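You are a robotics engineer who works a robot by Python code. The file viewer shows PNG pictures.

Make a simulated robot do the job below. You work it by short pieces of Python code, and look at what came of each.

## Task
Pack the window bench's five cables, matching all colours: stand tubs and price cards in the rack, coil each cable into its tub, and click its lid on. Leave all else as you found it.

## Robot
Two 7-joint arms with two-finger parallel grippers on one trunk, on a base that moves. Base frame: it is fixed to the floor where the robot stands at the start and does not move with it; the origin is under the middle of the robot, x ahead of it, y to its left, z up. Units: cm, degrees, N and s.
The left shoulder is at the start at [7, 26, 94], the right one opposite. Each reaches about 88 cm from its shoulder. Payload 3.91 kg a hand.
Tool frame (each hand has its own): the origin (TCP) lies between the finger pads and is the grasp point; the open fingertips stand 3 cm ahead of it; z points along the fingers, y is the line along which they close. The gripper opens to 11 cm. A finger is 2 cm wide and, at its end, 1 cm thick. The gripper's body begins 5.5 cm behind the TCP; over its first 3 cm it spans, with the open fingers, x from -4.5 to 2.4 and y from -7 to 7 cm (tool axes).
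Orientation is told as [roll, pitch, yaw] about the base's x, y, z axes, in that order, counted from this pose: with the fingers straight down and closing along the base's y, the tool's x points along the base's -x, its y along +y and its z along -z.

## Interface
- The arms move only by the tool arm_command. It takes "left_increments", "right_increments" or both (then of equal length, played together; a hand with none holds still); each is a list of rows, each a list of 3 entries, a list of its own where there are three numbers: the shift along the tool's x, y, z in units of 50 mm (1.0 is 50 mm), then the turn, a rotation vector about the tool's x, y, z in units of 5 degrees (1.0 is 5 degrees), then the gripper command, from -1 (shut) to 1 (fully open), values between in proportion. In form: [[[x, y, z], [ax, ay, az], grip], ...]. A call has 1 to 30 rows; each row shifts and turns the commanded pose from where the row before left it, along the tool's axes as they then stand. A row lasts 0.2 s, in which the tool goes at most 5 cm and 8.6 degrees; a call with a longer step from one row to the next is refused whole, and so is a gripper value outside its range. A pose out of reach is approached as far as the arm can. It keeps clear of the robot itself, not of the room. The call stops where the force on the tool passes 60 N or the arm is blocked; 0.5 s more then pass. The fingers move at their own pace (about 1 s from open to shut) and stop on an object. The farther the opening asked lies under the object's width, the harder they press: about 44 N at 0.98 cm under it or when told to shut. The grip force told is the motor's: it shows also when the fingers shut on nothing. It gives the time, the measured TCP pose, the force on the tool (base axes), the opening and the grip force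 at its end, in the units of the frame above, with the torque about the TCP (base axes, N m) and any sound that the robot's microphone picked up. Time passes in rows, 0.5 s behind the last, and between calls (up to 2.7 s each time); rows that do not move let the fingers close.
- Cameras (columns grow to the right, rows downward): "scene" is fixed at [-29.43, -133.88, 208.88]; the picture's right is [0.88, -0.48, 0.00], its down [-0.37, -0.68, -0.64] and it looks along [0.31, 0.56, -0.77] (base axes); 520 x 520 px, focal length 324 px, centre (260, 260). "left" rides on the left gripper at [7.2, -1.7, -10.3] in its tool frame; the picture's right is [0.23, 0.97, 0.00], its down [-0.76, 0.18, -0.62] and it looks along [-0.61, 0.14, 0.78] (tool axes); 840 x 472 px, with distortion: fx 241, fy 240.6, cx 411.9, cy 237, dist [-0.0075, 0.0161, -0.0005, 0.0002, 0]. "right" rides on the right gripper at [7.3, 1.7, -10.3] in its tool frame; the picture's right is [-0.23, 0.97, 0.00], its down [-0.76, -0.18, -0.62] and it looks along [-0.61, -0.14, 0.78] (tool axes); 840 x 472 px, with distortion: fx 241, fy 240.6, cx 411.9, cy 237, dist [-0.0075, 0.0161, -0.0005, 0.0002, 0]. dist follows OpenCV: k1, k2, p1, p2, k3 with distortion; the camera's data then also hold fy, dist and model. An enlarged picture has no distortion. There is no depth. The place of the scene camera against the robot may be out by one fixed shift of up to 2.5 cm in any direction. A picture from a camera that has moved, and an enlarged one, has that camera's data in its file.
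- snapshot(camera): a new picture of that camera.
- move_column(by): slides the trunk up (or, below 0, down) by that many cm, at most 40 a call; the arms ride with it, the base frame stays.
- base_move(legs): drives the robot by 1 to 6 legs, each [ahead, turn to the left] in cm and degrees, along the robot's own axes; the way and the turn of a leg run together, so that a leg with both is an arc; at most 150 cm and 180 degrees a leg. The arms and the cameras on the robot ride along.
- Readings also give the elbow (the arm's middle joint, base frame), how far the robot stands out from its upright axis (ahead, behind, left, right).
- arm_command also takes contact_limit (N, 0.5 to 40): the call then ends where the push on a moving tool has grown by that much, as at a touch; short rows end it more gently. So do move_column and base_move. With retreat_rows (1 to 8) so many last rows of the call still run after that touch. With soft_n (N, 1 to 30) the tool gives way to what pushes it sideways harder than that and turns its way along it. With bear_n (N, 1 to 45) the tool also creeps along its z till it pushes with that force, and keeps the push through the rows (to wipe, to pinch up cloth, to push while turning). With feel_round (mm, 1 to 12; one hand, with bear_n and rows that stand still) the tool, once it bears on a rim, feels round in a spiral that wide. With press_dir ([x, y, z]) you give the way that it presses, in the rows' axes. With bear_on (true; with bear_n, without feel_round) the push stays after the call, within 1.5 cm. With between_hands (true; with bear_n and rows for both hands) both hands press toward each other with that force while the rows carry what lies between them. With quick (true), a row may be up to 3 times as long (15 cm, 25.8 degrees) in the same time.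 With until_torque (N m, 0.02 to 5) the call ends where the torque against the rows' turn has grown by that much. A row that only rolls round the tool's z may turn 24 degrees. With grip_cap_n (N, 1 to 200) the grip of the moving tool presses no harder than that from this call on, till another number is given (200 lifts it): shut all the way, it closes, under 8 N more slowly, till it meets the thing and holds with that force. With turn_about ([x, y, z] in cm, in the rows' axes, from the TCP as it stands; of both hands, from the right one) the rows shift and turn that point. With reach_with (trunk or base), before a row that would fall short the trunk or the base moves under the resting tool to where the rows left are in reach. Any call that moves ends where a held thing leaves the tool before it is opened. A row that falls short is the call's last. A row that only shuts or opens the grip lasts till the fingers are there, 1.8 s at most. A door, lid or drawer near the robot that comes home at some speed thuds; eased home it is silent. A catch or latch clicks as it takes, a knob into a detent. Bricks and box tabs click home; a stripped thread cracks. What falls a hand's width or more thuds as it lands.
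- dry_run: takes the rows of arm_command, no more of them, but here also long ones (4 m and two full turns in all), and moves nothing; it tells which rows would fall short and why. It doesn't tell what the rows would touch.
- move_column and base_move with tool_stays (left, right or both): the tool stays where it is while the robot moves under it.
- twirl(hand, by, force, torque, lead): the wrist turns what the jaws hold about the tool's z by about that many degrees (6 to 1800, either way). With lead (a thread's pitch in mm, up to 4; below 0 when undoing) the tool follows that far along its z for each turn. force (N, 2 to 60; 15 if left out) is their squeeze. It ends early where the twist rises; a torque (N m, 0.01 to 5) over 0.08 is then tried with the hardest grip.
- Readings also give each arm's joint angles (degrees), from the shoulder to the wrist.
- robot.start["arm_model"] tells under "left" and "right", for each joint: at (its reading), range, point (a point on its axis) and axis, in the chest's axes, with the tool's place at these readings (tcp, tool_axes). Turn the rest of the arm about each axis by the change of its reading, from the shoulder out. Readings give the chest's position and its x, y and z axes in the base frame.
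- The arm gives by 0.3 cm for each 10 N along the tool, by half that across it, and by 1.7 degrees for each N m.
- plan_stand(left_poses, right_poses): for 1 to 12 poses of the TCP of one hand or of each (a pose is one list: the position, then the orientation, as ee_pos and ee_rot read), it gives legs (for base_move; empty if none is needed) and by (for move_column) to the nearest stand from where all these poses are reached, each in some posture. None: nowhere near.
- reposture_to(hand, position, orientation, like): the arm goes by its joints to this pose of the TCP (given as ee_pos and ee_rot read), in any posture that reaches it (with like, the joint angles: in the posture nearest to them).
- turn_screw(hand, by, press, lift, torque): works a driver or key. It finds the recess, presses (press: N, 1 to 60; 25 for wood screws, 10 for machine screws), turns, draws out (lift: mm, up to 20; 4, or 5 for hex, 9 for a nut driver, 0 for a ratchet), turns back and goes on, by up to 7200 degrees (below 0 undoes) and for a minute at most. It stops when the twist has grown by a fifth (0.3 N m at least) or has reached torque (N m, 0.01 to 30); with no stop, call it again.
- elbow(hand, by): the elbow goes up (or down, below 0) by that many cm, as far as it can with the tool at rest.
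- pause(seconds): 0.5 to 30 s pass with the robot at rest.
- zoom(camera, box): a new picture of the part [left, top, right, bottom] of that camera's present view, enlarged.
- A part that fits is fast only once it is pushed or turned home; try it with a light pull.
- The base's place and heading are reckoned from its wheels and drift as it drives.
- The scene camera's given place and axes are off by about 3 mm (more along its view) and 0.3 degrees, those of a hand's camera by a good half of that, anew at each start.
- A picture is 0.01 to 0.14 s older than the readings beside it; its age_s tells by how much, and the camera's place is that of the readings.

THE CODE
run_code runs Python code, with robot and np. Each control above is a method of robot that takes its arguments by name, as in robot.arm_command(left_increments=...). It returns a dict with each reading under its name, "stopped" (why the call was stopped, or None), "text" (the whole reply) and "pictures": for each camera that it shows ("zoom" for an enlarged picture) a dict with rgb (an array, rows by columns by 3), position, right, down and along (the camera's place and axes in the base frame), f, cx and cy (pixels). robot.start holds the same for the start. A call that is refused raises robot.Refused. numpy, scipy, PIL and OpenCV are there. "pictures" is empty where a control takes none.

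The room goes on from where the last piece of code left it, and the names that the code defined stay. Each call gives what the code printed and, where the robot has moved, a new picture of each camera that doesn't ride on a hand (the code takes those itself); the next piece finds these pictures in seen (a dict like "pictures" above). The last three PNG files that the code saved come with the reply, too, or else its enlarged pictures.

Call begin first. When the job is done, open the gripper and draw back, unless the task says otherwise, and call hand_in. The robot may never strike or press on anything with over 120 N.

Request:
begin()

```text
The code runs in /workdir/runs/start0.
t: 0.0
left_ee_pos: [45.05, -7.68, 99.91]
left_ee_rot: [0.1, 0.0, 0.0]
left_ft_force: [-0.4, -0.1, -0.6]
left_torque: [-0.03, 0.0, 0.0]
left_gripper_width: 11.0
left_finger_force: 0.0
left_joint angles: [150.6, -15.4, -122.5, 75.5, -51.1, 68.1, -171.7]
left_elbow: [25.85, 13.54, 124.18]
right_ee_pos: [34.62, -48.53, 99.86]
right_ee_rot: [0.0, 0.1, -0.1]
right_ft_force: [-0.4, -0.8, 0.4]
right_torque: [0.0, 0.0, -0.01]
right_gripper_width: 10.97
right_finger_force: 0.1
right_joint angles: [0.8, 138.9, 14.2, 108.4, -83.6, 50.4, 117.6]
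right_elbow: [9.46, -50.41, 122.98]
trunk travel left (down, up): [-45.0, 49.0]
robot x, y, heading: [-0.01, -0.07, -0.2]
stands out: [49.6, 28.4, 33.0, 58.4]
chest position: [0.01, -0.11, 94.02]
chest axes: [[1.0, 0.0, -0.0001], [0.0, 1.0, 0.0003], [0.0001, -0.0003, 1.0]]
at 0 s; pictures: scene
```

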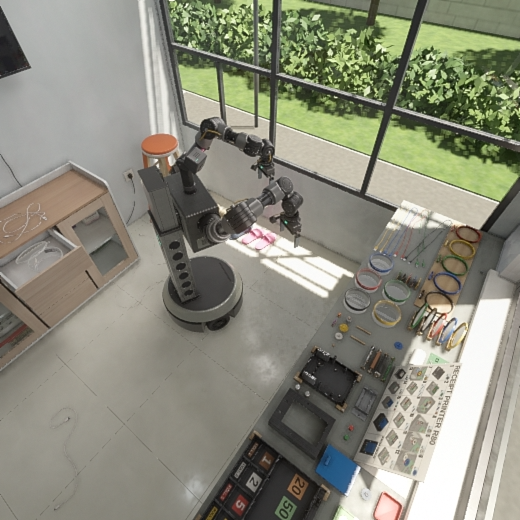

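```python
print(robot.start.keys())
for k,v in robot.start.items():
    if k not in('pictures',): print(k, v)
r=robot.zoom(camera='scene', box=[330,190,500,360])
print({k:v for k,v in r['pictures']['zoom'].items() if k!='rgb'}, r['pictures']['zoom']['rgb'].shape)
r=robot.zoom(camera='scene', box=[190,330,380,520])
r=robot.zoom(camera='scene', box=[330,330,520,520])
import time
```

```text
dict_keys(['stopped', 'text', 't', 'left_ee_pos', 'left_ee_rot', 'left_ft_force', 'left_torque', 'left_gripper_width', 'left_finger_force', 'left_joint angles', 'left_elbow', 'right_ee_pos', 'right_ee_rot', 'right_ft_force', 'right_torque', 'right_gripper_width', 'right_finger_force', 'right_joint angles', 'right_elbow', 'trunk travel left (down, up)', 'robot x, y, heading', 'stands out', 'chest position', 'chest axes', 'pictures', 'arm_model'])
stopped None
text t: 0.0
left_ee_pos: [45.05, -7.68, 99.91]
left_ee_rot: [0.1, 0.0, 0.0]
left_ft_force: [-0.4, -0.1, -0.6]
left_torque: [-0.03, 0.0, 0.0]
left_gripper_width: 11.0
left_finger_force: 0.0
left_joint angles: [150.6, -15.4, -122.5, 75.5, -51.1, 68.1, -171.7]
left_elbow: [25.85, 13.54, 124.18]
right_ee_pos: [34.62, -48.53, 99.86]
right_ee_rot: [0.0, 0.1, -0.1]
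right_ft_force: [-0.4, -0.8, 0.4]
right_torque: [0.0, 0.0, -0.01]
right_gripper_width: 10.97
right_finger_force: 0.1
right_joint angles: [0.8, 138.9, 14.2, 108.4, -83.6, 50.4, 117.6]
right_elbow: [9.46, -50.41, 122.98]
trunk travel left (down, up): [-45.0, 49.0]
robot x, y, heading: [-0.01, -0.07, -0.2]
stands out: [49.6, 28.4, 33.0, 58.4]
chest position: [0.01, -0.11, 94.02]
chest axes: [[1.0, 0.0, -0.0001], [0.0, 1.0, 0.0003], [0.0001, -0.0003, 1.0]]
t 0.0
left_ee_pos [45.05, -7.68, 99.91]
left_ee_rot [0.1, 0.0, 0.0]
left_ft_force [-0.4, -0.1, -0.6]
left_torque [-0.03, 0.0, 0.0]
left_gripper_width 11.0
left_finger_force 0.0
left_joint angles [150.6, -15.4, -122.5, 75.5, -51.1, 68.1, -171.7]
left_elbow [25.85, 13.54, 124.18]
right_ee_pos [34.62, -48.53, 99.86]
right_ee_rot [0.0, 0.1, -0.1]
right_ft_force [-0.4, -0.8, 0.4]
right_torque [0.0, 0.0, -0.01]
right_gripper_width 10.97
right_finger_force 0.1
right_joint angles [0.8, 138.9, 14.2, 108.4, -83.6, 50.4, 117.6]
right_elbow [9.46, -50.41, 122.98]
trunk travel left (down, up) [-45.0, 49.0]
robot x, y, heading [-0.01, -0.07, -0.2]
stands out [49.6, 28.4, 33.0, 58.4]
chest position [0.01, -0.11, 94.02]
chest axes [[1.0, 0.0, -0.0001], [0.0, 1.0, 0.0003], [0.0001, -0.0003, 1.0]]
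arm_model {'left': {'at': [150.55, -15.44, -122.48, 75.51, -51.12, 68.11, -171.73], 'range': [[-66.0, 170.0], [-23.0, 147.0], [-147.0, 147.0], [2.0, 144.0], [-84.0, 84.0], [-115.0, 115.0], [-172.0, 172.0]], 'point': [[6.99, 18.8, 0.0], [6.99, 26.04, 0.0], [12.37, 23.02, 9.53], [26.03, 13.45, 30.34], [37.95, -6.53, 27.78], [45.07, -7.56, 24.88], [45.07, -7.56, 19.38]], 'axis': [[0.0, -1.0, 0.0003], [-0.8709, 0.0001, 0.4915], [-0.4738, 0.2659, -0.8395], [0.8049, 0.5175, -0.2903], [-0.3693, 0.0539, -0.9277], [0.1438, 0.9896, 0.0003], [0.0003, -0.0004, 1.0]], 'slides': [False, False, False, False, False, False, False], 'tcp': [45.06, -7.56, 5.88], 'tool_axes': [[-1.0, -0.0001, 0.0003], [-0.0001, 1.0, 0.0004], [-0.0003, 0.0004, -1.0]]}, 'right': {'at': [0.84, 138.94, 14.24, 108.39, -83.58, 50.41, 117.61], 'range': [[-66.0, 170.0], [-23.0, 147.0], [-147.0, 147.0], [2.0, 144.0], [-84.0, 84.0], [-115.0, 115.0], [-172.0, 172.0]], 'point': [[6.99, -18.75, 0.01], [6.99, -25.99, 0.01], [6.86, -33.44, 8.58], [9.57, -50.26, 29.1], [31.85, -43.12, 29.84], [34.62, -48.42, 24.9], [34.62, -48.42, 19.4]], 'axis': [[0.0, -1.0, 0.0003], [-0.9999, 0.0, -0.0147], [-0.0111, -0.6566, 0.7541], [-0.2553, 0.731, 0.6328], [0.2945, -0.5646, 0.7711], [0.8866, 0.4625, 0.0], [0.0004, -0.0007, -1.0]], 'slides': [False, False, False, False, False, False, False], 'tcp': [34.62, -48.43, 5.9], 'tool_axes': [[-1.0, 0.0011, -0.0004], [0.0011, 1.0, -0.0007], [0.0004, -0.0007, -1.0]]}}
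{'position': array([ -29.43, -133.88,  208.88]), 'right': array([ 0.877 , -0.4805,  0.    ]), 'down': array([-0.3707, -0.6767, -0.6361]), 'along': array([ 0.3056,  0.5579, -0.7716]), 'f': 992.1, 'cx': -214.1, 'cy': 214.1, 'age_s': 0.089} (520, 520, 3)
at 0 s; pictures: 002_zoom.png, 003_zoom.png, 004_zoom.png
```

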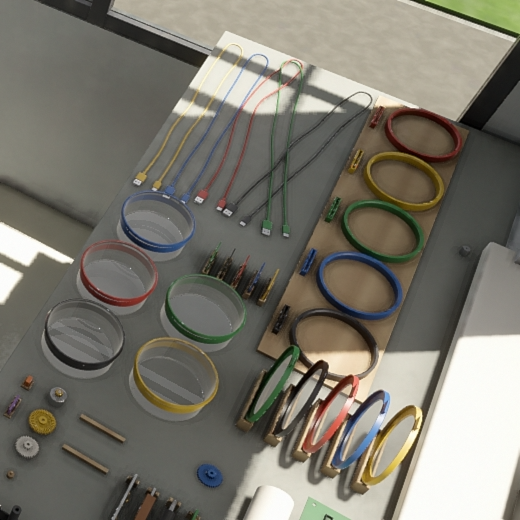

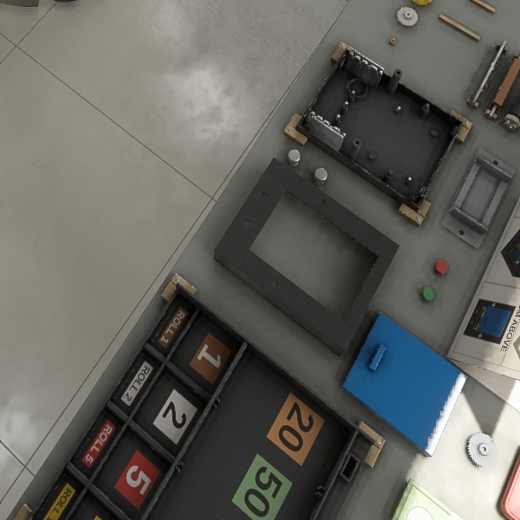

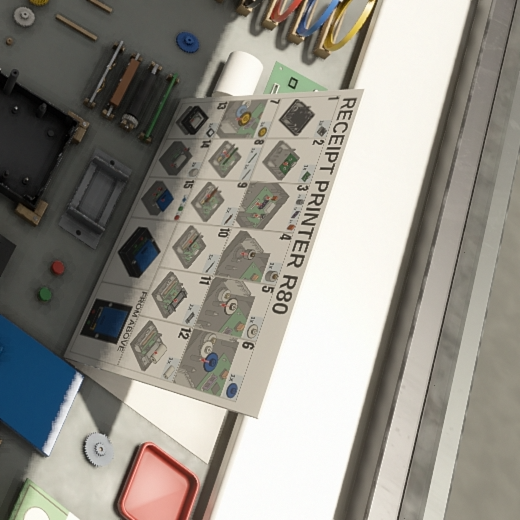

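```python
r=robot.zoom(camera='scene', box=[365,195,455,285])
r=robot.zoom(camera='scene', box=[335,245,425,335])
r=robot.zoom(camera='scene', box=[400,265,490,355])
```

```text
at 0 s; pictures: 005_zoom.png, 006_zoom.png, 007_zoom.png
```

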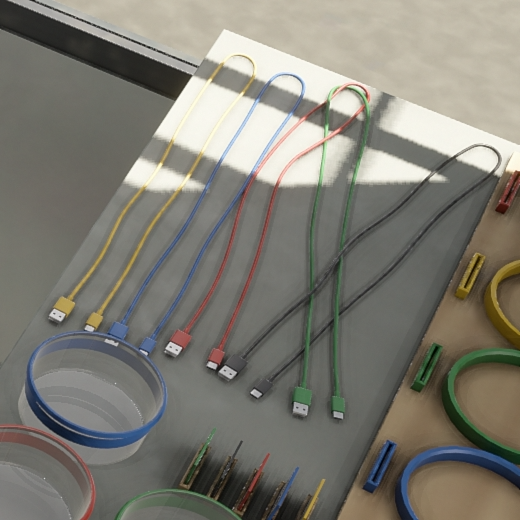

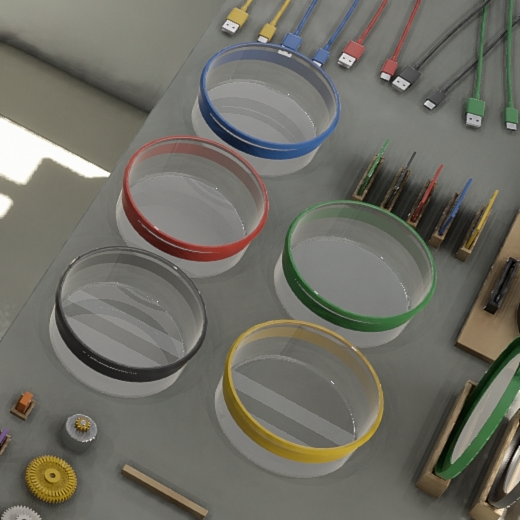

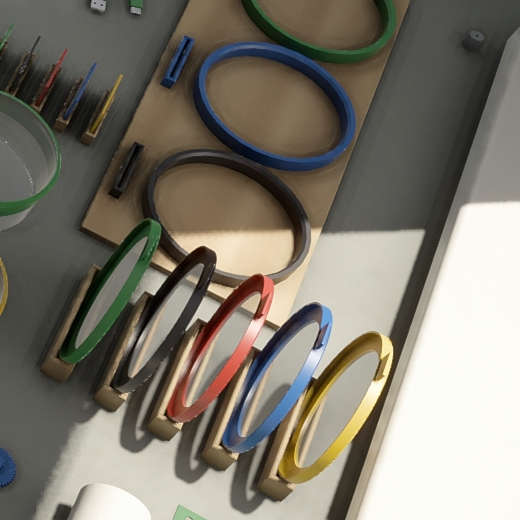

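```python
import cv2, json
from PIL import Image
from scipy.spatial.transform import Rotation as Rot
np.set_printoptions(precision=2, suppress=True, linewidth=160)
def ray(p,u,v):
    if p.get('dist') is not None:
        K=np.array([[p['f'],0,p['cx']],[0,p.get('fy',p['f']),p['cy']],[0,0,1]])
        x,y=cv2.undistortPoints(np.array([[[u,v]]],float),K,np.array(p['dist'],float))[0,0]
    else:
        x=(u-p['cx'])/p['f']; y=(v-p['cy'])/p.get('fy',p['f'])
    d=np.array(p['along'])+x*np.array(p['right'])+y*np.array(p['down'])
    return np.array(p['position'],float), d/np.linalg.norm(d)
def onz(p,u,v,z):
    o,d=ray(p,u,v); return o+d*(z-o[2])/d[2]
sc=robot.start['pictures']['scene']
print({k:v for k,v in sc.items() if k!='rgb'})
for z in (70,75,80,90):
    print(z,[onz(sc,u,v,z) for u,v in [(403,200),(195,519),(467,233),(438,302),(357,298),(385,264),(452,335)]])
print([onz(sc,u,v,0) for u,v in [(203,300),(165,205),(360,265),(215,235)]])
```

```text
{'position': array([ -29.43, -133.88,  208.88]), 'right': array([ 0.88, -0.48,  0.  ]), 'down': array([-0.37, -0.68, -0.64]), 'along': array([ 0.31,  0.56, -0.77]), 'f': 324.3, 'cx': 260.0, 'cy': 260.0, 'age_s': 0.089}
70 [array([132.17, -33.8 ,  70.  ]), array([ -47.47, -121.53,   70.  ]), array([143.77, -74.45,  70.  ]), array([  90.74, -100.29,   70.  ]), array([ 56.66, -78.91,  70.  ]), array([ 84.44, -68.96,  70.  ]), array([  82.3, -116.2,   70. ])]
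75 [array([126.35, -37.4 ,  75.  ]), array([ -46.82, -121.98,   75.  ]), array([137.54, -76.59,  75.  ]), array([  86.42, -101.5 ,   75.  ]), array([ 53.56, -80.89,  75.  ]), array([ 80.34, -71.3 ,  75.  ]), array([  78.28, -116.84,   75.  ])]
80 [array([120.54, -41.01,  80.  ]), array([ -46.17, -122.42,   80.  ]), array([131.3 , -78.73,  80.  ]), array([  82.09, -102.71,   80.  ]), array([ 50.46, -82.87,  80.  ]), array([ 76.24, -73.64,  80.  ]), array([  74.25, -117.48,   80.  ])]
90 [array([108.9 , -48.21,  90.  ]), array([ -44.87, -123.31,   90.  ]), array([118.83, -83.01,  90.  ]), array([  73.44, -105.13,   90.  ]), array([ 44.26, -86.83,  90.  ]), array([ 68.04, -78.31,  90.  ]), array([  66.21, -118.75,   90.  ])]
[array([-3.45,  3.45,  0.  ]), array([  5.68, 122.11,  -0.  ]), array([123.02, -27.14,   0.  ]), array([32.  , 61.75,  0.  ])]
at 0 s; pictures: none, as the robot has not moved
```

```python
r=robot.zoom(camera='scene', box=[140,130,420,410])
r=robot.zoom(camera='scene', box=[405,215,495,305])
print(robot.snapshot(camera='right')['pictures']['right'].keys())
import inspect
print([m for m in dir(robot) if not m.startswith('_')])
```

```text
dict_keys(['position', 'right', 'down', 'along', 'f', 'cx', 'cy', 'fy', 'dist', 'model', 'age_s', 'rgb'])
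['Refused', 'start']
at 0 s; pictures: 008_zoom.png, 009_zoom.png
```

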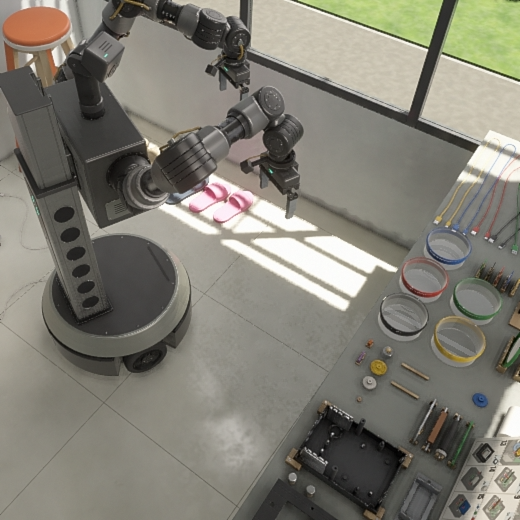

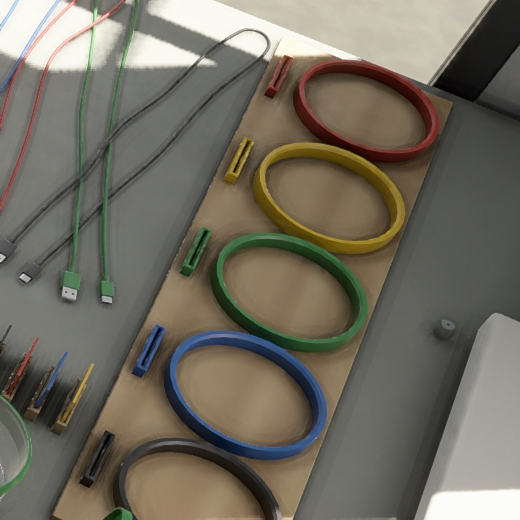

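```python
lib = r'''
import numpy as np, cv2, json, time
from PIL import Image, ImageDraw
from scipy.spatial.transform import Rotation as Rot
np.set_printoptions(precision=2, suppress=True, linewidth=160)
R0=np.diag([-1.,1.,-1.])
def rpy2R(rpy): return Rot.from_euler('xyz',rpy,degrees=True).as_matrix()@R0
def R2rpy(R): return Rot.from_matrix(R@R0).as_euler('xyz',degrees=True)
def Rz(a): return Rot.from_euler('z',a,degrees=True).as_matrix()
def Ry(a): return Rot.from_euler('y',a,degrees=True).as_matrix()
def Rx(a): return Rot.from_euler('x',a,degrees=True).as_matrix()
def unit(v):
    v=np.array(v,float); return v/np.linalg.norm(v)
'''
exec(lib)
z=robot.zoom(camera='scene', box=[140,130,420,410])['pictures']['zoom']
TH=-64.0
def toB(p): return Rz(-TH)@np.array(p,float)
for u,v in [(250,178),(300,205),(410,248),(250,195),(215,222),(42,310),(190,290)]:
    p=onz(z,u,v,0); print((u,v),p,toB(p))
for u,v in [(403,200),(195,519),(467,233),(438,302),(357,298),(385,264),(452,335),(480,238),(488,270)]:
    print((u,v),[toB(onz(sc,u,v,h)) for h in (72,78)])
```

```text
(250, 178) [84.42 46.21  0.  ] [-4.52 96.14  0.  ]
(300, 205) [96.  19.2  0. ] [24.83 94.7   0.  ]
(410, 248) [124.56 -26.24   0.  ] [ 78.19 100.45   0.  ]
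(250, 195) [78.57 36.21  0.  ] [ 1.9  86.49  0.  ]
(215, 222) [55.68 29.08  0.  ] [-1.73 62.79  0.  ]
(42, 310) [-29.44  20.83   0.  ] [-31.62 -17.33   0.  ]
(190, 290) [28.39  0.53  0.  ] [11.97 25.75  0.  ]
(403, 200) [array([ 88.59, 101.25,  72.  ]), array([89.42, 93.08, 78.  ])]
(195, 519) [array([ 88.7 , -95.79,  72.  ]), array([ 89.52, -95.32,  78.  ])]
(467, 233) [array([129.61,  93.97,  72.  ]), array([128.64,  86.12,  78.  ])]
(438, 302) [array([129.6 ,  35.83,  72.  ]), array([128.63,  30.52,  78.  ])]
(357, 298) [array([95.93, 14.87, 72.  ]), array([96.43, 10.48, 78.  ])]
(385, 264) [array([99.12, 43.78, 72.  ]), array([99.48, 38.13, 78.  ])]
(452, 335) [array([140.04,  21.47,  72.  ]), array([138.61,  16.8 ,  78.  ])]
(480, 238) [array([136.76,  94.09,  72.  ]), array([135.47,  86.23,  78.  ])]
(488, 270) [array([145.52,  71.58,  72.  ]), array([143.85,  64.71,  78.  ])]
at 0 s; pictures: 011_zoom.png
```

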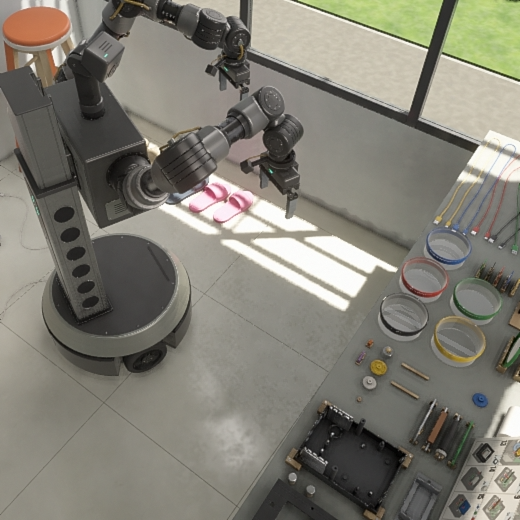

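```python
lib += r'''
AM=robot.start['arm_model']
def fk_all(hand,q):
    m=AM[hand]; T=np.eye(4); pts=[]; axs=[]
    for i in range(7):
        a=np.array(m['axis'][i],float); a/=np.linalg.norm(a); p=np.array(m['point'][i],float)
        pts.append(T[:3,:3]@p+T[:3,3]); axs.append(T[:3,:3]@a)
        R=Rot.from_rotvec(a*np.radians(q[i]-m['at'][i])).as_matrix()
        S=np.eye(4); S[:3,:3]=R; S[:3,3]=p-R@p
        T=T@S
    tcp=T[:3,:3]@np.array(m['tcp'])+T[:3,3]
    Rt=T[:3,:3]@np.array(m['tool_axes']).T
    return tcp,Rt,np.array(pts),np.array(axs)
def ik(hand,p,R,q0,iters=150,wn=0.15,qref=None):
    rng=np.array(AM[hand]['range']); q=np.array(q0,float); mid=rng.mean(1); half=(rng[:,1]-rng[:,0])/2
    for it in range(iters):
        t,Rt,pts,axs=fk_all(hand,q)
        e=np.r_[(p-t)/30,Rot.from_matrix(R@Rt.T).as_rotvec()]
        J=np.vstack([np.cross(axs,t-pts).T/30,axs.T])
        Jp=J.T@np.linalg.inv(J@J.T+1e-3*np.eye(6))
        g=-((q-mid)/half)**5 if qref is None else np.radians(np.array(qref)-q)
        dq=Jp@e+(wn if it<iters-25 else 0)*(np.eye(7)-Jp@J)@g
        n=np.abs(dq).max()
        if n>0.3: dq*=0.3/n
        q=np.clip(q+np.degrees(dq),rng[:,0],rng[:,1])
    t,Rt,pts,axs=fk_all(hand,q)
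    return q,np.linalg.norm(p-t),np.degrees(np.linalg.norm(Rot.from_matrix(R@Rt.T).as_rotvec())),pts
def margin(hand,q):
    rng=np.array(AM[hand]['range']); return np.minimum(q-rng[:,0],rng[:,1]-q)
'''
exec(lib)
for h in ('left','right'):
    print(h, fk_all(h,np.zeros(7)))
rs=np.random.RandomState(0)
for h,sy in (('left',1),('right',-1)):
  for p in ([45,sy*15,-10],[60,sy*15,-25],[75,sy*10,-25]):
    sols=[]
    for k in range(12):
        rng=np.array(AM[h]['range']); q0=rs.uniform(rng[:,0],rng[:,1])
        q,ep,er,pts=ik(h,np.array(p,float),rpy2R([0,0,0]),q0)
        if ep<0.1 and er<0.5 and not any(np.abs(q-s).max()<15 for s in sols):
            sols.append(q); print(h,p,q.round(0),'marg',margin(h,q).min().round(0),'elbow',pts[3].round(0))
```

```text
left (array([  7.  ,  26.02, -87.8 ]), array([[-1., -0.,  0.],
       [-0.,  1., -0.],
       [-0., -0., -1.]]), array([[  6.99,  18.8 ,   0.  ],
       [  6.99,  26.04,  -0.  ],
       [  6.99,  26.04, -11.36],
       [ 10.1 ,  26.03, -37.84],
       [  7.  ,  26.03, -61.04],
       [  7.01,  26.02, -68.8 ],
       [  7.  ,  26.03, -74.3 ]]), array([[ 0., -1.,  0.],
       [ 1., -0.,  0.],
       [-0.,  0.,  1.],
       [ 0., -1.,  0.],
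       [ 1.,  0.,  0.],
       [ 0., -1.,  0.],
       [-0.,  0.,  1.]]))
right (array([  6.99, -26.02, -87.79]), array([[-1., -0., -0.],
       [-0.,  1., -0.],
       [ 0., -0., -1.]]), array([[  6.99, -18.75,   0.01],
       [  6.99, -25.99,   0.01],
       [  6.99, -26.  , -11.35],
       [ 10.09, -26.01, -37.84],
       [  6.99, -26.01, -61.04],
       [  6.99, -26.02, -68.79],
       [  7.  , -26.02, -74.29]]), array([[ 0., -1.,  0.],
       [-1.,  0., -0.],
       [ 0., -0., -1.],
       [ 0., -1.,  0.],
       [-1., -0., -0.],
       [ 0., -1.,  0.],
       [-0., -0., -1.]]))
right [60, -15, -25] [ 102.   13. -111.   76.  -75.   15.  153.] marg 9.0 elbow [ 44. -32.   7.]
at 0 s; pictures: none, as the robot has not moved
```

```python
lib += r'''
from scipy.optimize import least_squares
def ik(hand,p,R,q0,qref=None,w=0.02):
    rng=np.array(AM[hand]['range']); mid=rng.mean(1); half=(rng[:,1]-rng[:,0])/2
    def res(q,w):
        t,Rt,pts,axs=fk_all(hand,q)
        reg=w*((q-mid)/half)**3 if qref is None else w*(q-np.array(qref))/90
        return np.r_[(t-p)/10,Rot.from_matrix(Rt@R.T).as_rotvec()*2,reg]
    def jac(q,w):
        t,Rt,pts,axs=fk_all(hand,q)
        J=np.vstack([np.cross(axs,t-pts).T/10,axs.T*2])*np.pi/180
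        reg=np.diag(w*3*((q-mid)/half)**2/half) if qref is None else np.eye(7)*w/90
        return np.vstack([J,reg])
    q=np.clip(np.array(q0,float),rng[:,0]+.1,rng[:,1]-.1)
    q=least_squares(res,q,jac,bounds=(rng[:,0],rng[:,1]),args=(w,),max_nfev=50,x_scale=50).x
    t,Rt,pts,axs=fk_all(hand,q)
    return q,np.linalg.norm(p-t),np.degrees(np.linalg.norm(Rot.from_matrix(R@Rt.T).as_rotvec())),pts
'''
exec(lib)
t0=time.time()
for h,sy in (('left',1),):
  for x in (40,55,70):
   for y in (0,20,40):
    for zz in (-20,-35,-50):
      p=[x,sy*y,zz]
      q,ep,er,pts=ik(h,np.array(p,float),rpy2R([0,0,0]),[30,10,0,60,0,-90,0])
      print(h,p,q.round(0),round(ep,1),round(er,1),'marg',margin(h,q).min().round(0),'elbow',pts[3].round(0))
print(time.time()-t0)
```

```text
left [40, 0, -20] [  15.  -12.  -37.  127.    0. -115.   38.] 7.3 31.7 marg 0.0 elbow [ 19.  16. -35.]
left [40, 0, -35] [  12.   -9.  -37.  113.    0. -115.   38.] 3.1 12.6 marg 0.0 elbow [ 17.  18. -36.]
left [40, 0, -50] [  13.   -5.  -48.   92.   24. -106.   24.] 0.0 0.0 marg 9.0 elbow [ 18.  20. -36.]
left [40, 20, -20] [  67.   37. -109.  144.   84. -115.   27.] 7.9 28.0 marg 0.0 elbow [ 36.  46. -14.]
left [40, 20, -35] [   0.    0.  -11.  130.    0. -115.   10.] 3.5 15.3 marg 0.0 elbow [ 10.  26. -38.]
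left [40, 20, -50] [   3.    7.  -23.  108.   25. -109.   -0.] 0.0 0.0 marg 6.0 elbow [ 12.  30. -38.]
left [40, 40, -20] [  33.  -23.   65.  144.  -47. -115.  -31.] 6.8 34.1 marg 0.0 elbow [ 28.  14. -30.]
left [40, 40, -35] [   4.    2.   23.  126.    0. -115.  -23.] 3.5 14.9 marg 0.0 elbow [ 12.  28. -38.]
left [40, 40, -50] [   2.    8.   11.  104.   23. -109.  -34.] 0.0 0.0 marg 6.0 elbow [ 11.  32. -37.]
left [55, 0, -20] [  41.  -19.  -21.   89.    0. -115.   28.] 6.1 18.3 marg 0.0 elbow [ 32.  12. -25.]
left [55, 0, -35] [  34.  -17.  -23.   80.    0. -115.   28.] 0.9 2.2 marg 0.0 elbow [ 29.  14. -28.]
left [55, 0, -50] [ 38. -13. -19.  48. -55. -87.  78.] 0.0 0.0 marg 10.0 elbow [ 32.  17. -27.]
left [55, 20, -20] [  31.   -4.   -6.  111.    0. -115.    7.] 6.7 26.6 marg 0.0 elbow [ 29.  23. -31.]
left [55, 20, -35] [  26.   -3.   -6.   97.    0. -115.    7.] 2.4 8.3 marg 0.0 elbow [ 26.  24. -33.]
left [55, 20, -50] [  24.   -1.  -15.   77.   25. -101.  -11.] 0.0 0.0 marg 14.0 elbow [ 25.  24. -33.]
left [55, 40, -20] [  33.    9.   14.  106.   -0. -115.  -16.] 6.6 24.9 marg 0.0 elbow [ 30.  33. -30.]
left [55, 40, -35] [  28.    8.   14.   93.   -0. -115.  -16.] 2.1 6.9 marg 0.0 elbow [ 27.  32. -32.]
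left [55, 40, -50] [ 25.   8.   7.  72.  25. -99. -35.] 0.0 0.0 marg 16.0 elbow [ 26.  32. -33.]
left [70, 0, -20] [  80.  -20.    1.   19.  -26. -101.   45.] 0.0 0.0 marg 3.0 elbow [43. 13. -3.]
left [70, 0, -35] [ 70. -21.  -7.  11.  -0. -81.  23.] 0.5 1.4 marg 2.0 elbow [41. 12. -9.]
left [70, 0, -50] [ 58. -19. -12.  10.  -0. -62.  22.] 3.5 8.0 marg 4.0 elbow [ 39.  13. -16.]
left [70, 20, -20] [  66.   -5.   -2.   49.   -0. -115.    6.] 2.2 0.4 marg 0.0 elbow [ 43.  23. -12.]
left [70, 20, -35] [  57.   -6.  -12.   42.   36. -101.  -24.] 0.0 0.0 marg 14.0 elbow [ 40.  21. -18.]
left [70, 20, -50] [ 59.  -5.  -3.  11.  -0. -68.   5.] 0.8 2.0 marg 9.0 elbow [ 41.  23. -17.]
left [70, 40, -20] [  67.   12.    5.   48.   -0. -115.  -12.] 1.0 0.1 marg 0.0 elbow [ 42.  34. -12.]
left [70, 40, -35] [ 63.  15.   9.  27. -44. -92.  26.] 0.0 0.0 marg 23.0 elbow [ 41.  36. -14.]
left [70, 40, -50] [ 59.  11.   6.  11.  -0. -66. -13.] 1.5 3.5 marg 9.0 elbow [ 40.  33. -17.]
0.783409833908081
at 0 s; pictures: none, as the robot has not moved
```

```python
def allsols(h,p,R,n=16,seed=0):
    rs=np.random.RandomState(seed); sols=[]; rng=np.array(AM[h]['range'])
    for k in range(n):
        q0=rs.uniform(rng[:,0],rng[:,1])
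        q,ep,er,pts=ik(h,np.array(p,float),R,q0)
        if ep<0.2 and er<0.5 and not any(np.abs(q-s[0]).max()<20 for s in sols):
            sols.append((q,margin(h,q).min(),pts[3]))
    return sorted(sols,key=lambda s:-s[1])
t0=time.time()
for x in (45,60,72):
  for y in (-20,):
    for zz in (10,-5,-20,-35,-50):
      s=allsols('right',[x,y,zz],rpy2R([0,0,0]),n=24)
      print([x,y,zz],[(a.round(0).astype(int).tolist(),int(b),c.round(0).astype(int).tolist()) for a,b,c in s[:3]])
print(time.time()-t0)
```

```text
[45, -20, 10] [([163, -23, 147, 97, 73, 61, -138], 0, [20, -13, 33])]
[45, -20, -5] []
[45, -20, -20] []
[45, -20, -35] []
[45, -20, -50] [([9, 4, -20, 99, 24, -108, -4], 7, [16, -28, -37])]
[60, -20, 10] []
[60, -20, -5] [([134, -20, 143, 76, 67, 47, -136], 2, [35, -15, 23])]
[60, -20, -20] [([122, -23, 147, 85, 49, 33, -149], 0, [38, -13, 17])]
[60, -20, -35] [([105, -23, 146, 80, 41, 21, -150], 0, [42, -13, 6])]
[60, -20, -50] [([36, -1, 2, 56, -49, -93, 48], 21, [32, -25, -29]), ([31, -3, -6, 64, 2, -95, 5], 19, [29, -23, -31]), ([76, -23, 121, 55, 53, 9, -128], 0, [41, -14, -10])]
[72, -20, 10] []
[72, -20, -5] [([96, -2, 19, 11, -48, -115, 49], 0, [44, -26, 7]), ([96, -9, -17, 11, 48, -115, -39], 0, [44, -19, 7])]
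[72, -20, -20] [([82, -1, 13, 15, -62, -104, 60], 10, [45, -26, -3]), ([74, -5, -21, 34, 50, -115, -36], 0, [44, -21, -8])]
[72, -20, -35] [([65, -1, 0, 25, -36, -90, 37], 21, [43, -25, -13])]
[72, -20, -50] []
9.429298400878906
at 0 s; pictures: none, as the robot has not moved
```

```python
lib += r'''
def snap(cam,name=None,scale=1):
    p=robot.snapshot(camera=cam)['pictures'][cam]
    if name:
        im=Image.fromarray(p['rgb'])
        if scale!=1: im=im.resize((int(im.width*scale),int(im.height*scale)),Image.LANCZOS)
        im.save(name+'.png')
    return p
'''
exec(lib)
pr=snap('right','r'); pl=snap('left','l')
print({k:v for k,v in pr.items() if k!='rgb'})
```

```text
{'position': array([ 27.34, -46.89, 110.17]), 'right': array([ 0.23,  0.97, -0.  ]), 'down': array([ 0.76, -0.18,  0.62]), 'along': array([ 0.61, -0.14, -0.78]), 'f': 241.0, 'cx': 411.9, 'cy': 237.0, 'fy': 240.6, 'dist': array([-0.01,  0.02, -0.  ,  0.  ,  0.  ]), 'model': 'radial', 'age_s': 0.087}
at 0 s; pictures: r.png, l.png
```

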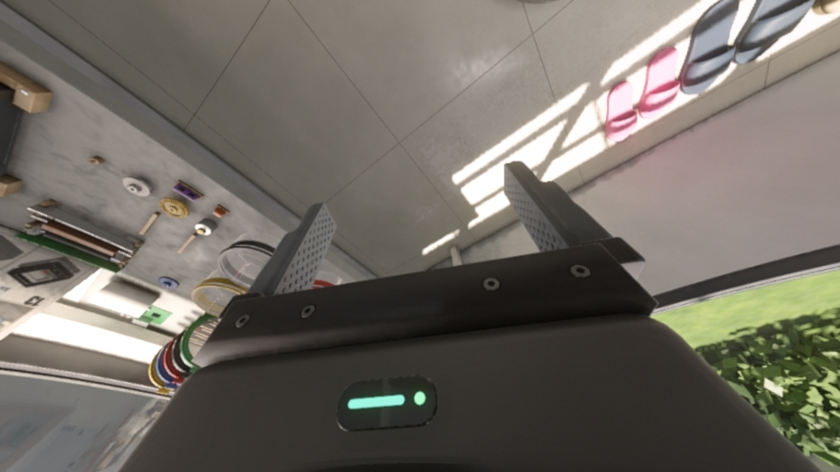

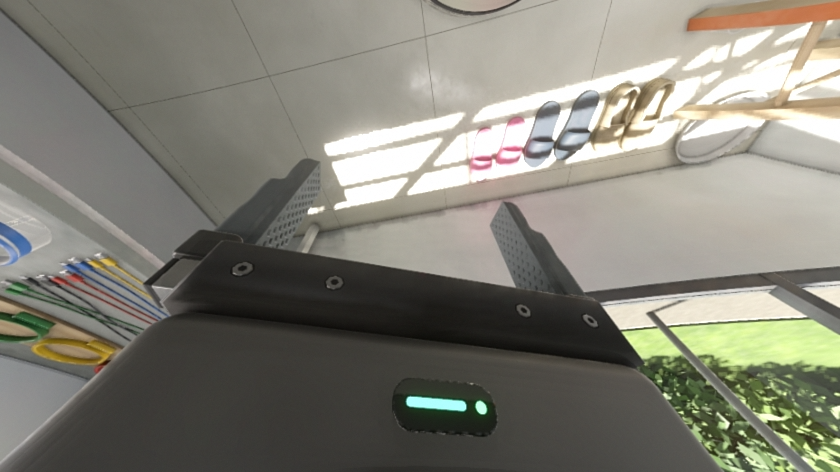

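```python
lib += r'''
S={}
def upd(r):
    for k,v in r.items():
        if k not in ('pictures','text'): S[k]=v
    return r
def brief(r,hands=('left','right')):
    s='t=%s stopped=%s'%(r.get('t'),r.get('stopped'))
    for h in hands:
        if h+'_ee_pos' in r:
            s+='\n %s pos %s rot %s F %s T %s w %s gf %s q %s'%(h,r[h+'_ee_pos'],r[h+'_ee_rot'],r[h+'_ft_force'],r[h+'_torque'],r[h+'_gripper_width'],r[h+'_finger_force'],r[h+'_joint angles'])
    s+='\n base %s chest %s'%(r.get('robot x, y, heading'),r.get('chest position'))
    print(s)
'''
exec(lib)
r=upd(robot.move_column(by=40)); print(r['text'])
for h,sy in (('right',-1),('left',1)):
    p=np.array([48,sy*24,-32.]); R=rpy2R([0,-30,0])
    q,ep,er,pts=ik(h,p,R,[30,10,0,60,0,-90,0]); print(q,ep,er)
    try:
        r=upd(robot.reposture_to(hand=h,position=[48,sy*24,102],orientation=[0,-30,0],like=[float(x) for x in q])); print(r['text'])
    except robot.Refused as e: print('refused',e)
```

```text
t: 5.4
left_ee_pos: [45.16, -7.71, 139.82]
left_ee_rot: [0.1, 0.0, 0.0]
left_ft_force: [-0.9, 0.7, -0.3]
left_torque: [0.02, 0.0, 0.0]
left_gripper_width: 11.0
left_finger_force: 0.1
left_joint angles: [150.4, -15.4, -122.3, 75.4, -51.7, 68.0, -172.1]
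left_elbow: [26.09, 13.39, 164.11]
right_ee_pos: [34.56, -48.59, 139.78]
right_ee_rot: [0.0, 0.1, -0.1]
right_ft_force: [0.5, 0.4, -0.8]
right_torque: [0.0, 0.0, 0.01]
right_gripper_width: 10.97
right_finger_force: 0.0
right_joint angles: [0.9, 138.8, 14.1, 108.6, -83.5, 50.3, 117.7]
right_elbow: [9.5, -50.83, 163.11]
trunk travel left (down, up): [-85.0, 9.0]
robot x, y, heading: [-0.01, -0.07, -0.2]
stands out: [49.6, 28.4, 33.0, 58.5]
chest position: [0.02, -0.06, 133.93]
chest axes: [[1.0, 0.0, 0.0], [0.0, 1.0, 0.0003], [0.0, -0.0003, 1.0]]
[  14.76   20.06  -28.26  130.03   30.37 -109.32    4.02] 0.0030196155765950306 0.005610698973773946
refused it found no way there; nothing moved
[  15.13   20.64  -29.16  130.04   31.32 -109.36    4.06] 0.003690101920843715 0.0050801589328042926
refused it found no way there; nothing moved
at 5 s; pictures: scene
```

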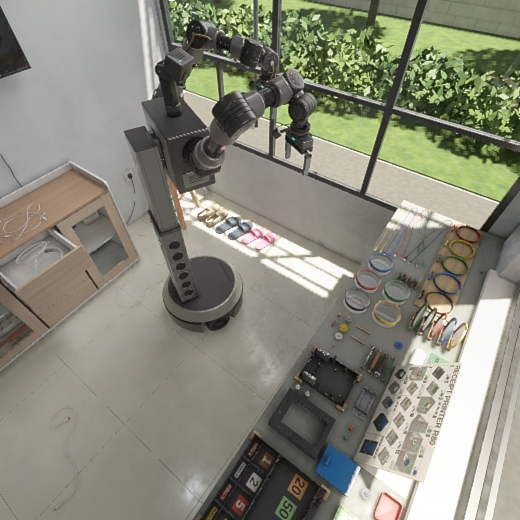

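```python
for h,sy in (('right',-1),('left',1)):
    q0=np.array(S[h+'_joint angles']); q1=np.array([30,15,-10,105,10,-100,0.])
    print(h)
    for s in np.linspace(0,1,11):
        q=q0+(q1-q0)*s; t,Rt,pts,axs=fk_all(h,q); w=t+np.array(S['chest position'])
        print(round(s,1),w.round(0),'B',toB(w).round(0),'zdir',Rt[:,2],'elbow',pts[3].round(0),'wrist',pts[5].round(0))
```

```text
right
0.0 [ 35. -49. 140.] B [ 59.  10. 140.] zdir [-0. -0. -1.] elbow [ 10. -50.  29.] wrist [ 35. -48.  25.]
0.1 [ 40. -53. 136.] B [ 65.  13. 136.] zdir [ 0.25  0.04 -0.97] elbow [  8. -56.  23.] wrist [ 35. -53.  20.]
0.2 [ 45. -55. 132.] B [ 69.  16. 132.] zdir [ 0.51  0.09 -0.86] elbow [  8. -60.  16.] wrist [ 35. -57.  15.]
0.3 [ 51. -57. 130.] B [ 73.  21. 130.] zdir [ 0.73  0.1  -0.68] elbow [  9. -63.   8.] wrist [ 37. -58.   9.]
0.4 [ 55. -57. 128.] B [ 76.  25. 128.] zdir [ 0.88  0.05 -0.47] elbow [ 10. -64.   0.] wrist [ 39. -58.   3.]
0.5 [ 59. -58. 127.] B [ 78.  28. 127.] zdir [ 0.95 -0.07 -0.3 ] elbow [ 12. -63.  -7.] wrist [ 41. -57.  -2.]
0.6 [ 62. -58. 124.] B [ 79.  30. 124.] zdir [ 0.95 -0.23 -0.22] elbow [ 15. -60. -14.] wrist [ 44. -54.  -6.]
0.7 [ 63. -56. 120.] B [ 78.  32. 120.] zdir [ 0.89 -0.37 -0.25] elbow [ 18. -56. -21.] wrist [ 46. -49.  -9.]
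0.8 [ 64. -52. 115.] B [ 75.  35. 115.] zdir [ 0.81 -0.44 -0.4 ] elbow [ 22. -50. -25.] wrist [ 49. -44. -12.]
0.9 [ 64. -45. 110.] B [ 68.  38. 110.] zdir [ 0.7  -0.39 -0.6 ] elbow [ 25. -43. -29.] wrist [ 51. -37. -12.]
1.0 [ 63. -34. 107.] B [ 58.  42. 107.] zdir [ 0.56 -0.21 -0.8 ] elbow [ 28. -35. -30.] wrist [ 52. -30. -12.]
left
0.0 [ 45.  -8. 140.] B [ 27.  37. 140.] zdir [-0.  0. -1.] elbow [26. 13. 30.] wrist [45. -8. 25.]
0.1 [ 45. -14. 135.] B [ 33.  34. 135.] zdir [-0.02 -0.23 -0.97] elbow [32. 15. 26.] wrist [ 46. -10.  19.]
0.2 [ 44. -21. 133.] B [ 38.  30. 133.] zdir [-0.07 -0.53 -0.84] elbow [37. 17. 21.] wrist [ 45. -11.  15.]
0.3 [ 43. -26. 136.] B [ 43.  28. 136.] zdir [-0.08 -0.81 -0.59] elbow [41. 19. 15.] wrist [ 45. -11.  13.]
0.4 [ 46. -28. 142.] B [ 45.  29. 142.] zdir [ 0.03 -0.97 -0.25] elbow [44. 21.  9.] wrist [46. -9. 12.]
0.5 [ 53. -24. 146.] B [ 45.  37. 146.] zdir [ 0.27 -0.96  0.05] elbow [45. 23.  1.] wrist [48. -6. 11.]
0.6 [ 62. -16. 147.] B [ 41.  48. 147.] zdir [ 0.59 -0.79  0.19] elbow [44. 25. -6.] wrist [50. -1.  9.]
0.7 [ 70.  -4. 142.] B [ 34.  61. 142.] zdir [ 0.86 -0.49  0.11] elbow [ 43.  28. -13.] wrist [53.  6.  6.]
0.8 [ 73.  10. 132.] B [ 23.  70. 132.] zdir [ 0.97 -0.17 -0.15] elbow [ 39.  30. -20.] wrist [55. 13.  1.]
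0.9 [ 71.  23. 119.] B [ 10.  74. 119.] zdir [ 0.86  0.09 -0.5 ] elbow [ 34.  33. -26.] wrist [55. 22. -5.]
1.0 [ 63.  34. 107.] B [ -3.  72. 107.] zdir [ 0.56  0.21 -0.8 ] elbow [ 28.  35. -30.] wrist [ 52.  30. -12.]
at 5 s; pictures: none, as the robot has not moved
```

```python
lib += r'''
def chestT():
    return np.array(S['chest position'],float), np.array(S['chest axes'],float).T
def fkw(h,q):
    t,Rt,pts,axs=fk_all(h,q); c,Rc=chestT()
    return c+Rc@t, Rc@Rt, pts@Rc.T+c
def goq(h,q1,n=1):
    q0=np.array(S[h+'_joint angles']); q1=np.array(q1,float)
    for s in np.linspace(0,1,n+1)[1:]:
        q=q0+(q1-q0)*s; p,R,_=fkw(h,q)
        r=upd(robot.reposture_to(hand=h,position=[float(x) for x in p],orientation=[float(x) for x in R2rpy(R)],like=[float(x) for x in q]))
        if r['stopped']: print('STOP',r['stopped']); break
    return r
'''
exec(lib)
for h in ('right','left'):
    try:
        r=goq(h,[30,15,-10,105,10,-100,0.],5); brief(r,[h])
    except robot.Refused as e: print('refused',e, S[h+'_joint angles'])
```

```text
Traceback (most recent call last):
  File "code12", line 19, in <module>
    r=goq(h,[30,15,-10,105,10,-100,0.],5); brief(r,[h])
KeyError: 'right_joint angles'
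at 5 s; pictures: none, as the robot has not moved
```

```python
lib=lib.replace("S={}\n","S=globals().get('S',{})\n")
exec(lib)
upd(robot.pause(seconds=0.5))
for h in ('right','left'):
    try:
        r=goq(h,[30,15,-10,105,10,-100,0.],5); brief(r,[h])
    except robot.Refused as e: print('refused',e, S[h+'_joint angles'])
```

```text
t=14.3 stopped=None
 right pos [62.99, -34.47, 106.73] rot [-13.4, -34.4, 1.8] F [-0.1, -0.4, 0.8] T [-0.03, 0.02, 0.02] w 10.97 gf 0.0 q [29.6, 14.7, -9.2, 104.8, 8.1, -99.6, 0.8]
 base [-0.01, -0.07, -0.2] chest [0.01, -0.03, 133.99]
t=24.1 stopped=None
 left pos [63.16, 34.18, 107.29] rot [13.3, -34.4, -1.6] F [0.2, 0.8, 0.4] T [0.02, 0.03, -0.02] w 11.0 gf 0.0 q [33.3, 20.6, -23.5, 103.3, 38.6, -101.1, -15.2]
 base [-0.01, -0.07, -0.2] chest [0.09, 0.05, 134.48]
at 24 s; pictures: scene
```

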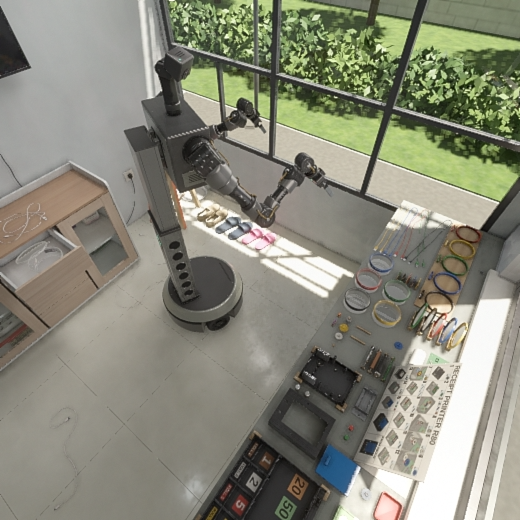

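```python
lib += r'''
G=globals().get('G',{'left':1.0,'right':1.0})
def pose(h): return np.array(S[h+'_ee_pos'],float), rpy2R(S[h+'_ee_rot'])
def mkrows(p0,R0_,wps,step=2.5,astep=6.0):
    """wps: list of (p,R,grip[,nrows]) in base frame"""
    rows=[]; p=np.array(p0,float); R=R0_.copy()
    for wp in wps:
        p1,R1,g=wp[:3]; p1=np.array(p1,float)
        rv=Rot.from_matrix(R.T@R1).as_rotvec()
        n=max(1,int(np.ceil(np.linalg.norm(p1-p)/step-1e-6)),int(np.ceil(np.degrees(np.linalg.norm(rv))/astep-1e-6)))
        if len(wp)>3 and wp[3]: n=max(n,wp[3])
        d=(p1-p)/n; dr=rv/n
        for i in range(n):
            rows.append([[float(x) for x in R.T@d/5.0],[float(x) for x in np.degrees(dr)/5.0],float(g)])
            R=R@Rot.from_rotvec(dr).as_matrix()
        p=p1
    return rows
def send(h,rows,**kw):
    r=None
    for i in range(0,len(rows),30):
        r=upd(robot.arm_command(**{h+'_increments':rows[i:i+30]},**kw))
        G[h]=rows[min(i+29,len(rows)-1)][2]
        if r['stopped']: break
    return r
def gw(w): return float(np.clip(w/11.0*2-1,-1,1))
def goto(h,p=None,R=None,g=None,step=2.5,astep=6.0,n=None,**kw):
    p0,Rc=pose(h)
    if p is None: p=p0
    if R is None: R=Rc
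    if g is None: g=G[h]
    r=send(h,mkrows(p0,Rc,[(p,R,g,n)],step,astep),**kw)
    p1,R1=pose(h); ep=np.linalg.norm(p1-p); er=np.degrees(np.linalg.norm(Rot.from_matrix(R1.T@R).as_rotvec()))
    if r['stopped'] or ep>0.3 or er>1.5: print('  goto',h,'stopped:',r['stopped'],'err',(p1-p).round(2),round(er,1))
    return r
'''
exec(lib)
r=goto('left',[52,14,108],rpy2R([0,-45,0])); print(r['text'])
r=goto('right',[52,-20,108],rpy2R([0,-45,0])); brief(r)
```

```text
t: 27.1
left_ee_pos: [51.84, 14.07, 108.15]
left_ee_rot: [0.5, -45.1, -0.3]
left_ft_force: [0.8, 0.2, -0.5]
left_torque: [0.01, -0.02, 0.04]
left_gripper_width: 11.0
left_finger_force: 0.1
left_joint angles: [30.7, 21.1, -48.6, 128.4, 10.3, -103.5, 41.6]
left_elbow: [27.42, 37.68, 104.58]
right_ee_pos: [63.0, -34.45, 106.78]
right_ee_rot: [-13.4, -34.4, 1.8]
right_ft_force: [-0.5, 0.2, 0.3]
right_torque: [0.01, 0.02, 0.02]
right_gripper_width: 10.97
right_finger_force: 0.0
right_joint angles: [29.2, 15.0, -10.0, 104.5, 9.8, -98.9, 0.1]
right_elbow: [27.85, -35.35, 104.02]
left joints allow a turn about the tool's z of: [30.0, -130.0]
trunk travel left (down, up): [-85.5, 8.5]
robot x, y, heading: [-0.01, -0.07, -0.2]
stands out: [66.1, 28.4, 45.0, 41.9]
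chest position: [0.08, 0.03, 134.49]
chest axes: [[1.0, 0.0, -0.0001], [0.0, 1.0, 0.0001], [0.0001, -0.0001, 1.0]]
t=29.1 stopped=None
 left pos [51.81, 14.07, 108.19] rot [0.2, -44.9, -0.4] F [-0.2, -0.8, -0.5] T [-0.02, 0.02, -0.01] w 11.0 gf 0.2 q [30.6, 21.0, -48.4, 128.5, 10.6, -103.6, 41.1]
 right pos [52.03, -19.86, 107.98] rot [0.0, -45.0, -0.3] F [-0.2, -0.2, 0.3] T [-0.03, 0.01, 0.0] w 10.97 gf 0.0 q [18.7, 16.4, -27.2, 131.0, 5.6, -100.4, 26.1]
 base [-0.01, -0.07, -0.2] chest [0.07, 0.04, 134.49]
at 29 s; pictures: scene
```

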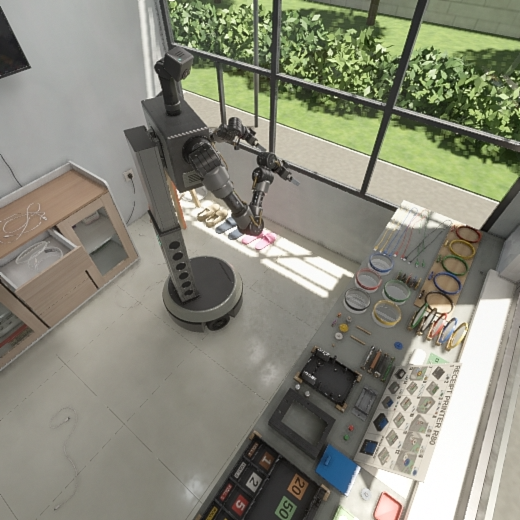

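```python
lib += r'''
def snapu(cam,name,scale=1):
    p=robot.snapshot(camera=cam)['pictures'][cam]
    im=Image.fromarray(p['rgb'][::-1,::-1].copy())
    if scale!=1: im=im.resize((int(im.width*scale),int(im.height*scale)),Image.LANCZOS)
    im.save(name+'.png'); return p
'''
exec(lib)
r=upd(robot.base_move(legs=[[0,-45]])); brief(r)
pl0=snapu('left','l0')
r=upd(robot.move_column(by=-38)); brief(r)
pl1=snapu('left','l1'); pr1=snapu('right','r1')
```

```text
t=31.7 stopped=None
 left pos [47.18, -25.41, 108.22] rot [-0.2, -45.2, -43.3] F [0.0, -0.6, -0.2] T [0.01, 0.0, -0.03] w 11.0 gf 0.1 q [30.4, 21.1, -48.3, 128.6, 10.6, -103.3, 41.3]
 right pos [24.14, -49.96, 108.04] rot [0.1, -45.1, -43.8] F [0.5, 0.1, -0.1] T [0.0, 0.01, 0.01] w 10.97 gf 0.1 q [18.5, 16.3, -27.1, 131.1, 5.7, -100.3, 25.9]
 base [-0.09, -0.23, -43.3] chest [-0.12, 0.01, 134.63]
t=36.8 stopped=None
 left pos [47.36, -25.4, 70.21] rot [-0.3, -45.2, -43.3] F [-0.5, 0.7, 0.3] T [-0.03, -0.04, 0.0] w 11.0 gf 0.1 q [30.5, 20.9, -48.2, 128.7, 10.4, -103.4, 41.4]
 right pos [24.08, -50.1, 70.05] rot [0.2, -45.1, -43.8] F [-0.2, 1.1, -1.4] T [-0.02, 0.02, -0.02] w 10.97 gf 0.1 q [18.6, 16.2, -27.0, 131.1, 5.8, -100.4, 25.7]
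 base [-0.09, -0.23, -43.3] chest [-0.04, 0.05, 96.46]
at 37 s; pictures: scene, l0.png, l1.png, r1.png
```

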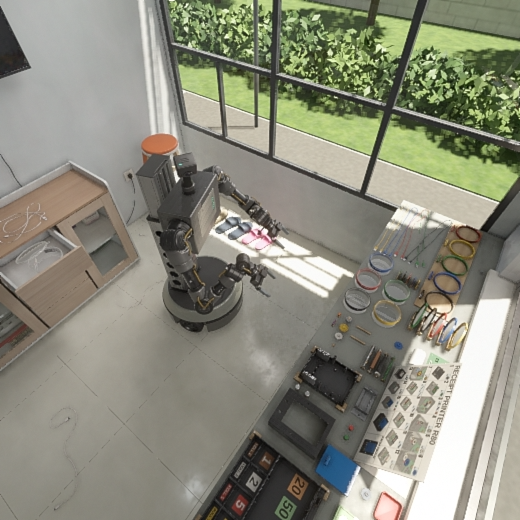

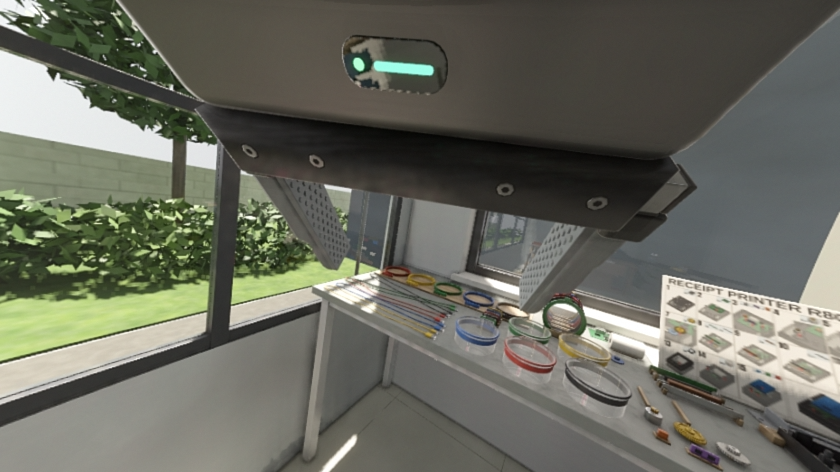

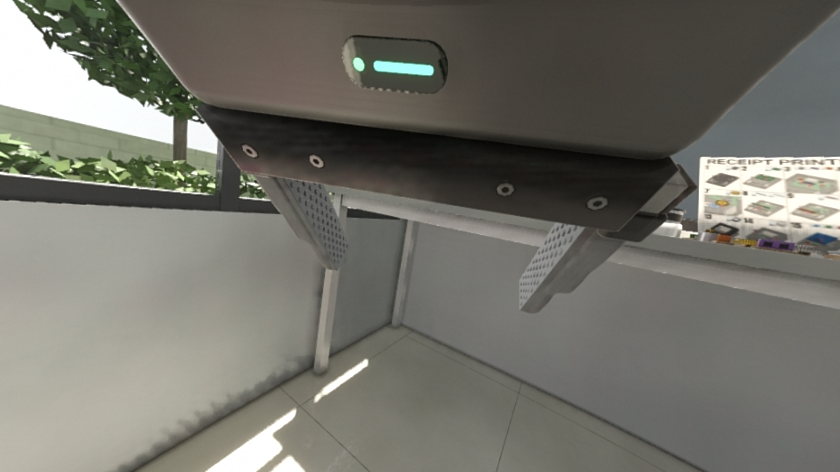

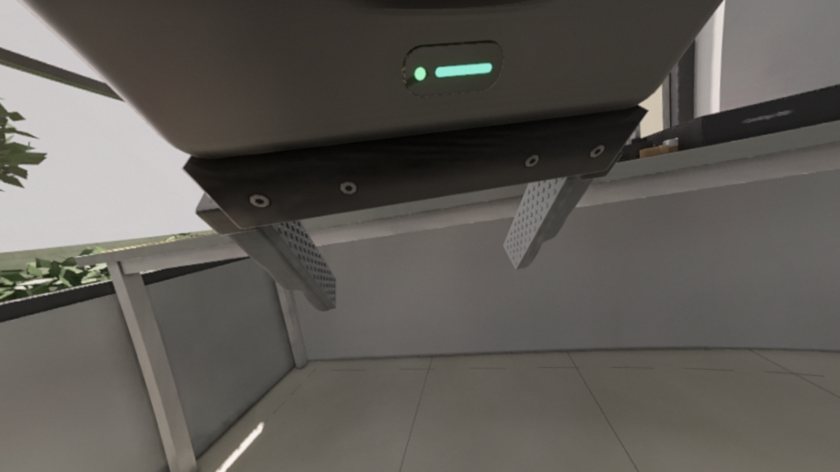

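```python
lib += r'''
def tri(obs):
    A=np.zeros((3,3)); b=np.zeros(3); rs=[]
    for p,u,v in obs:
        o,d=ray(p,u,v); M=np.eye(3)-np.outer(d,d); A+=M; b+=M@o; rs.append((o,M))
    x=np.linalg.solve(A,b); return x,[round(float(np.linalg.norm(M@(x-o))),2) for o,M in rs]
'''
exec(lib)
x,e=tri([(pl0,839-312,471-287),(sc,403.7,200),(pr1,839-77,471-257)]); print(x,toB(x),e)
print(toB(onz(pl1,839-320,471-373,0)),toB(onz(pl1,839-120,471-470,0)),toB(onz(pl1,839-398,471-328,0)))
r=upd(robot.move_column(by=40)); brief(r)
```

```text
[128.87 -36.06  73.46] [ 88.9  100.02  73.46] [0.29, 0.37, 0.27]
[93.29 95.73  0.  ] [ 48.07 103.24   0.  ] [143.11  94.43   0.  ]
t=42.3 stopped=None
 left pos [47.39, -25.37, 110.06] rot [-0.3, -45.2, -43.3] F [-0.8, 0.1, 0.3] T [0.02, 0.01, 0.0] w 11.0 gf 0.0 q [30.3, 21.1, -48.3, 128.5, 10.4, -103.1, 41.5]
 right pos [24.11, -50.0, 109.88] rot [0.1, -45.1, -43.7] F [-0.2, 0.1, -0.9] T [-0.01, -0.02, 0.01] w 10.97 gf 0.1 q [18.4, 16.3, -27.0, 131.1, 5.7, -100.1, 25.8]
 base [-0.09, -0.23, -43.3] chest [-0.04, 0.14, 136.6]
at 42 s; pictures: scene
```

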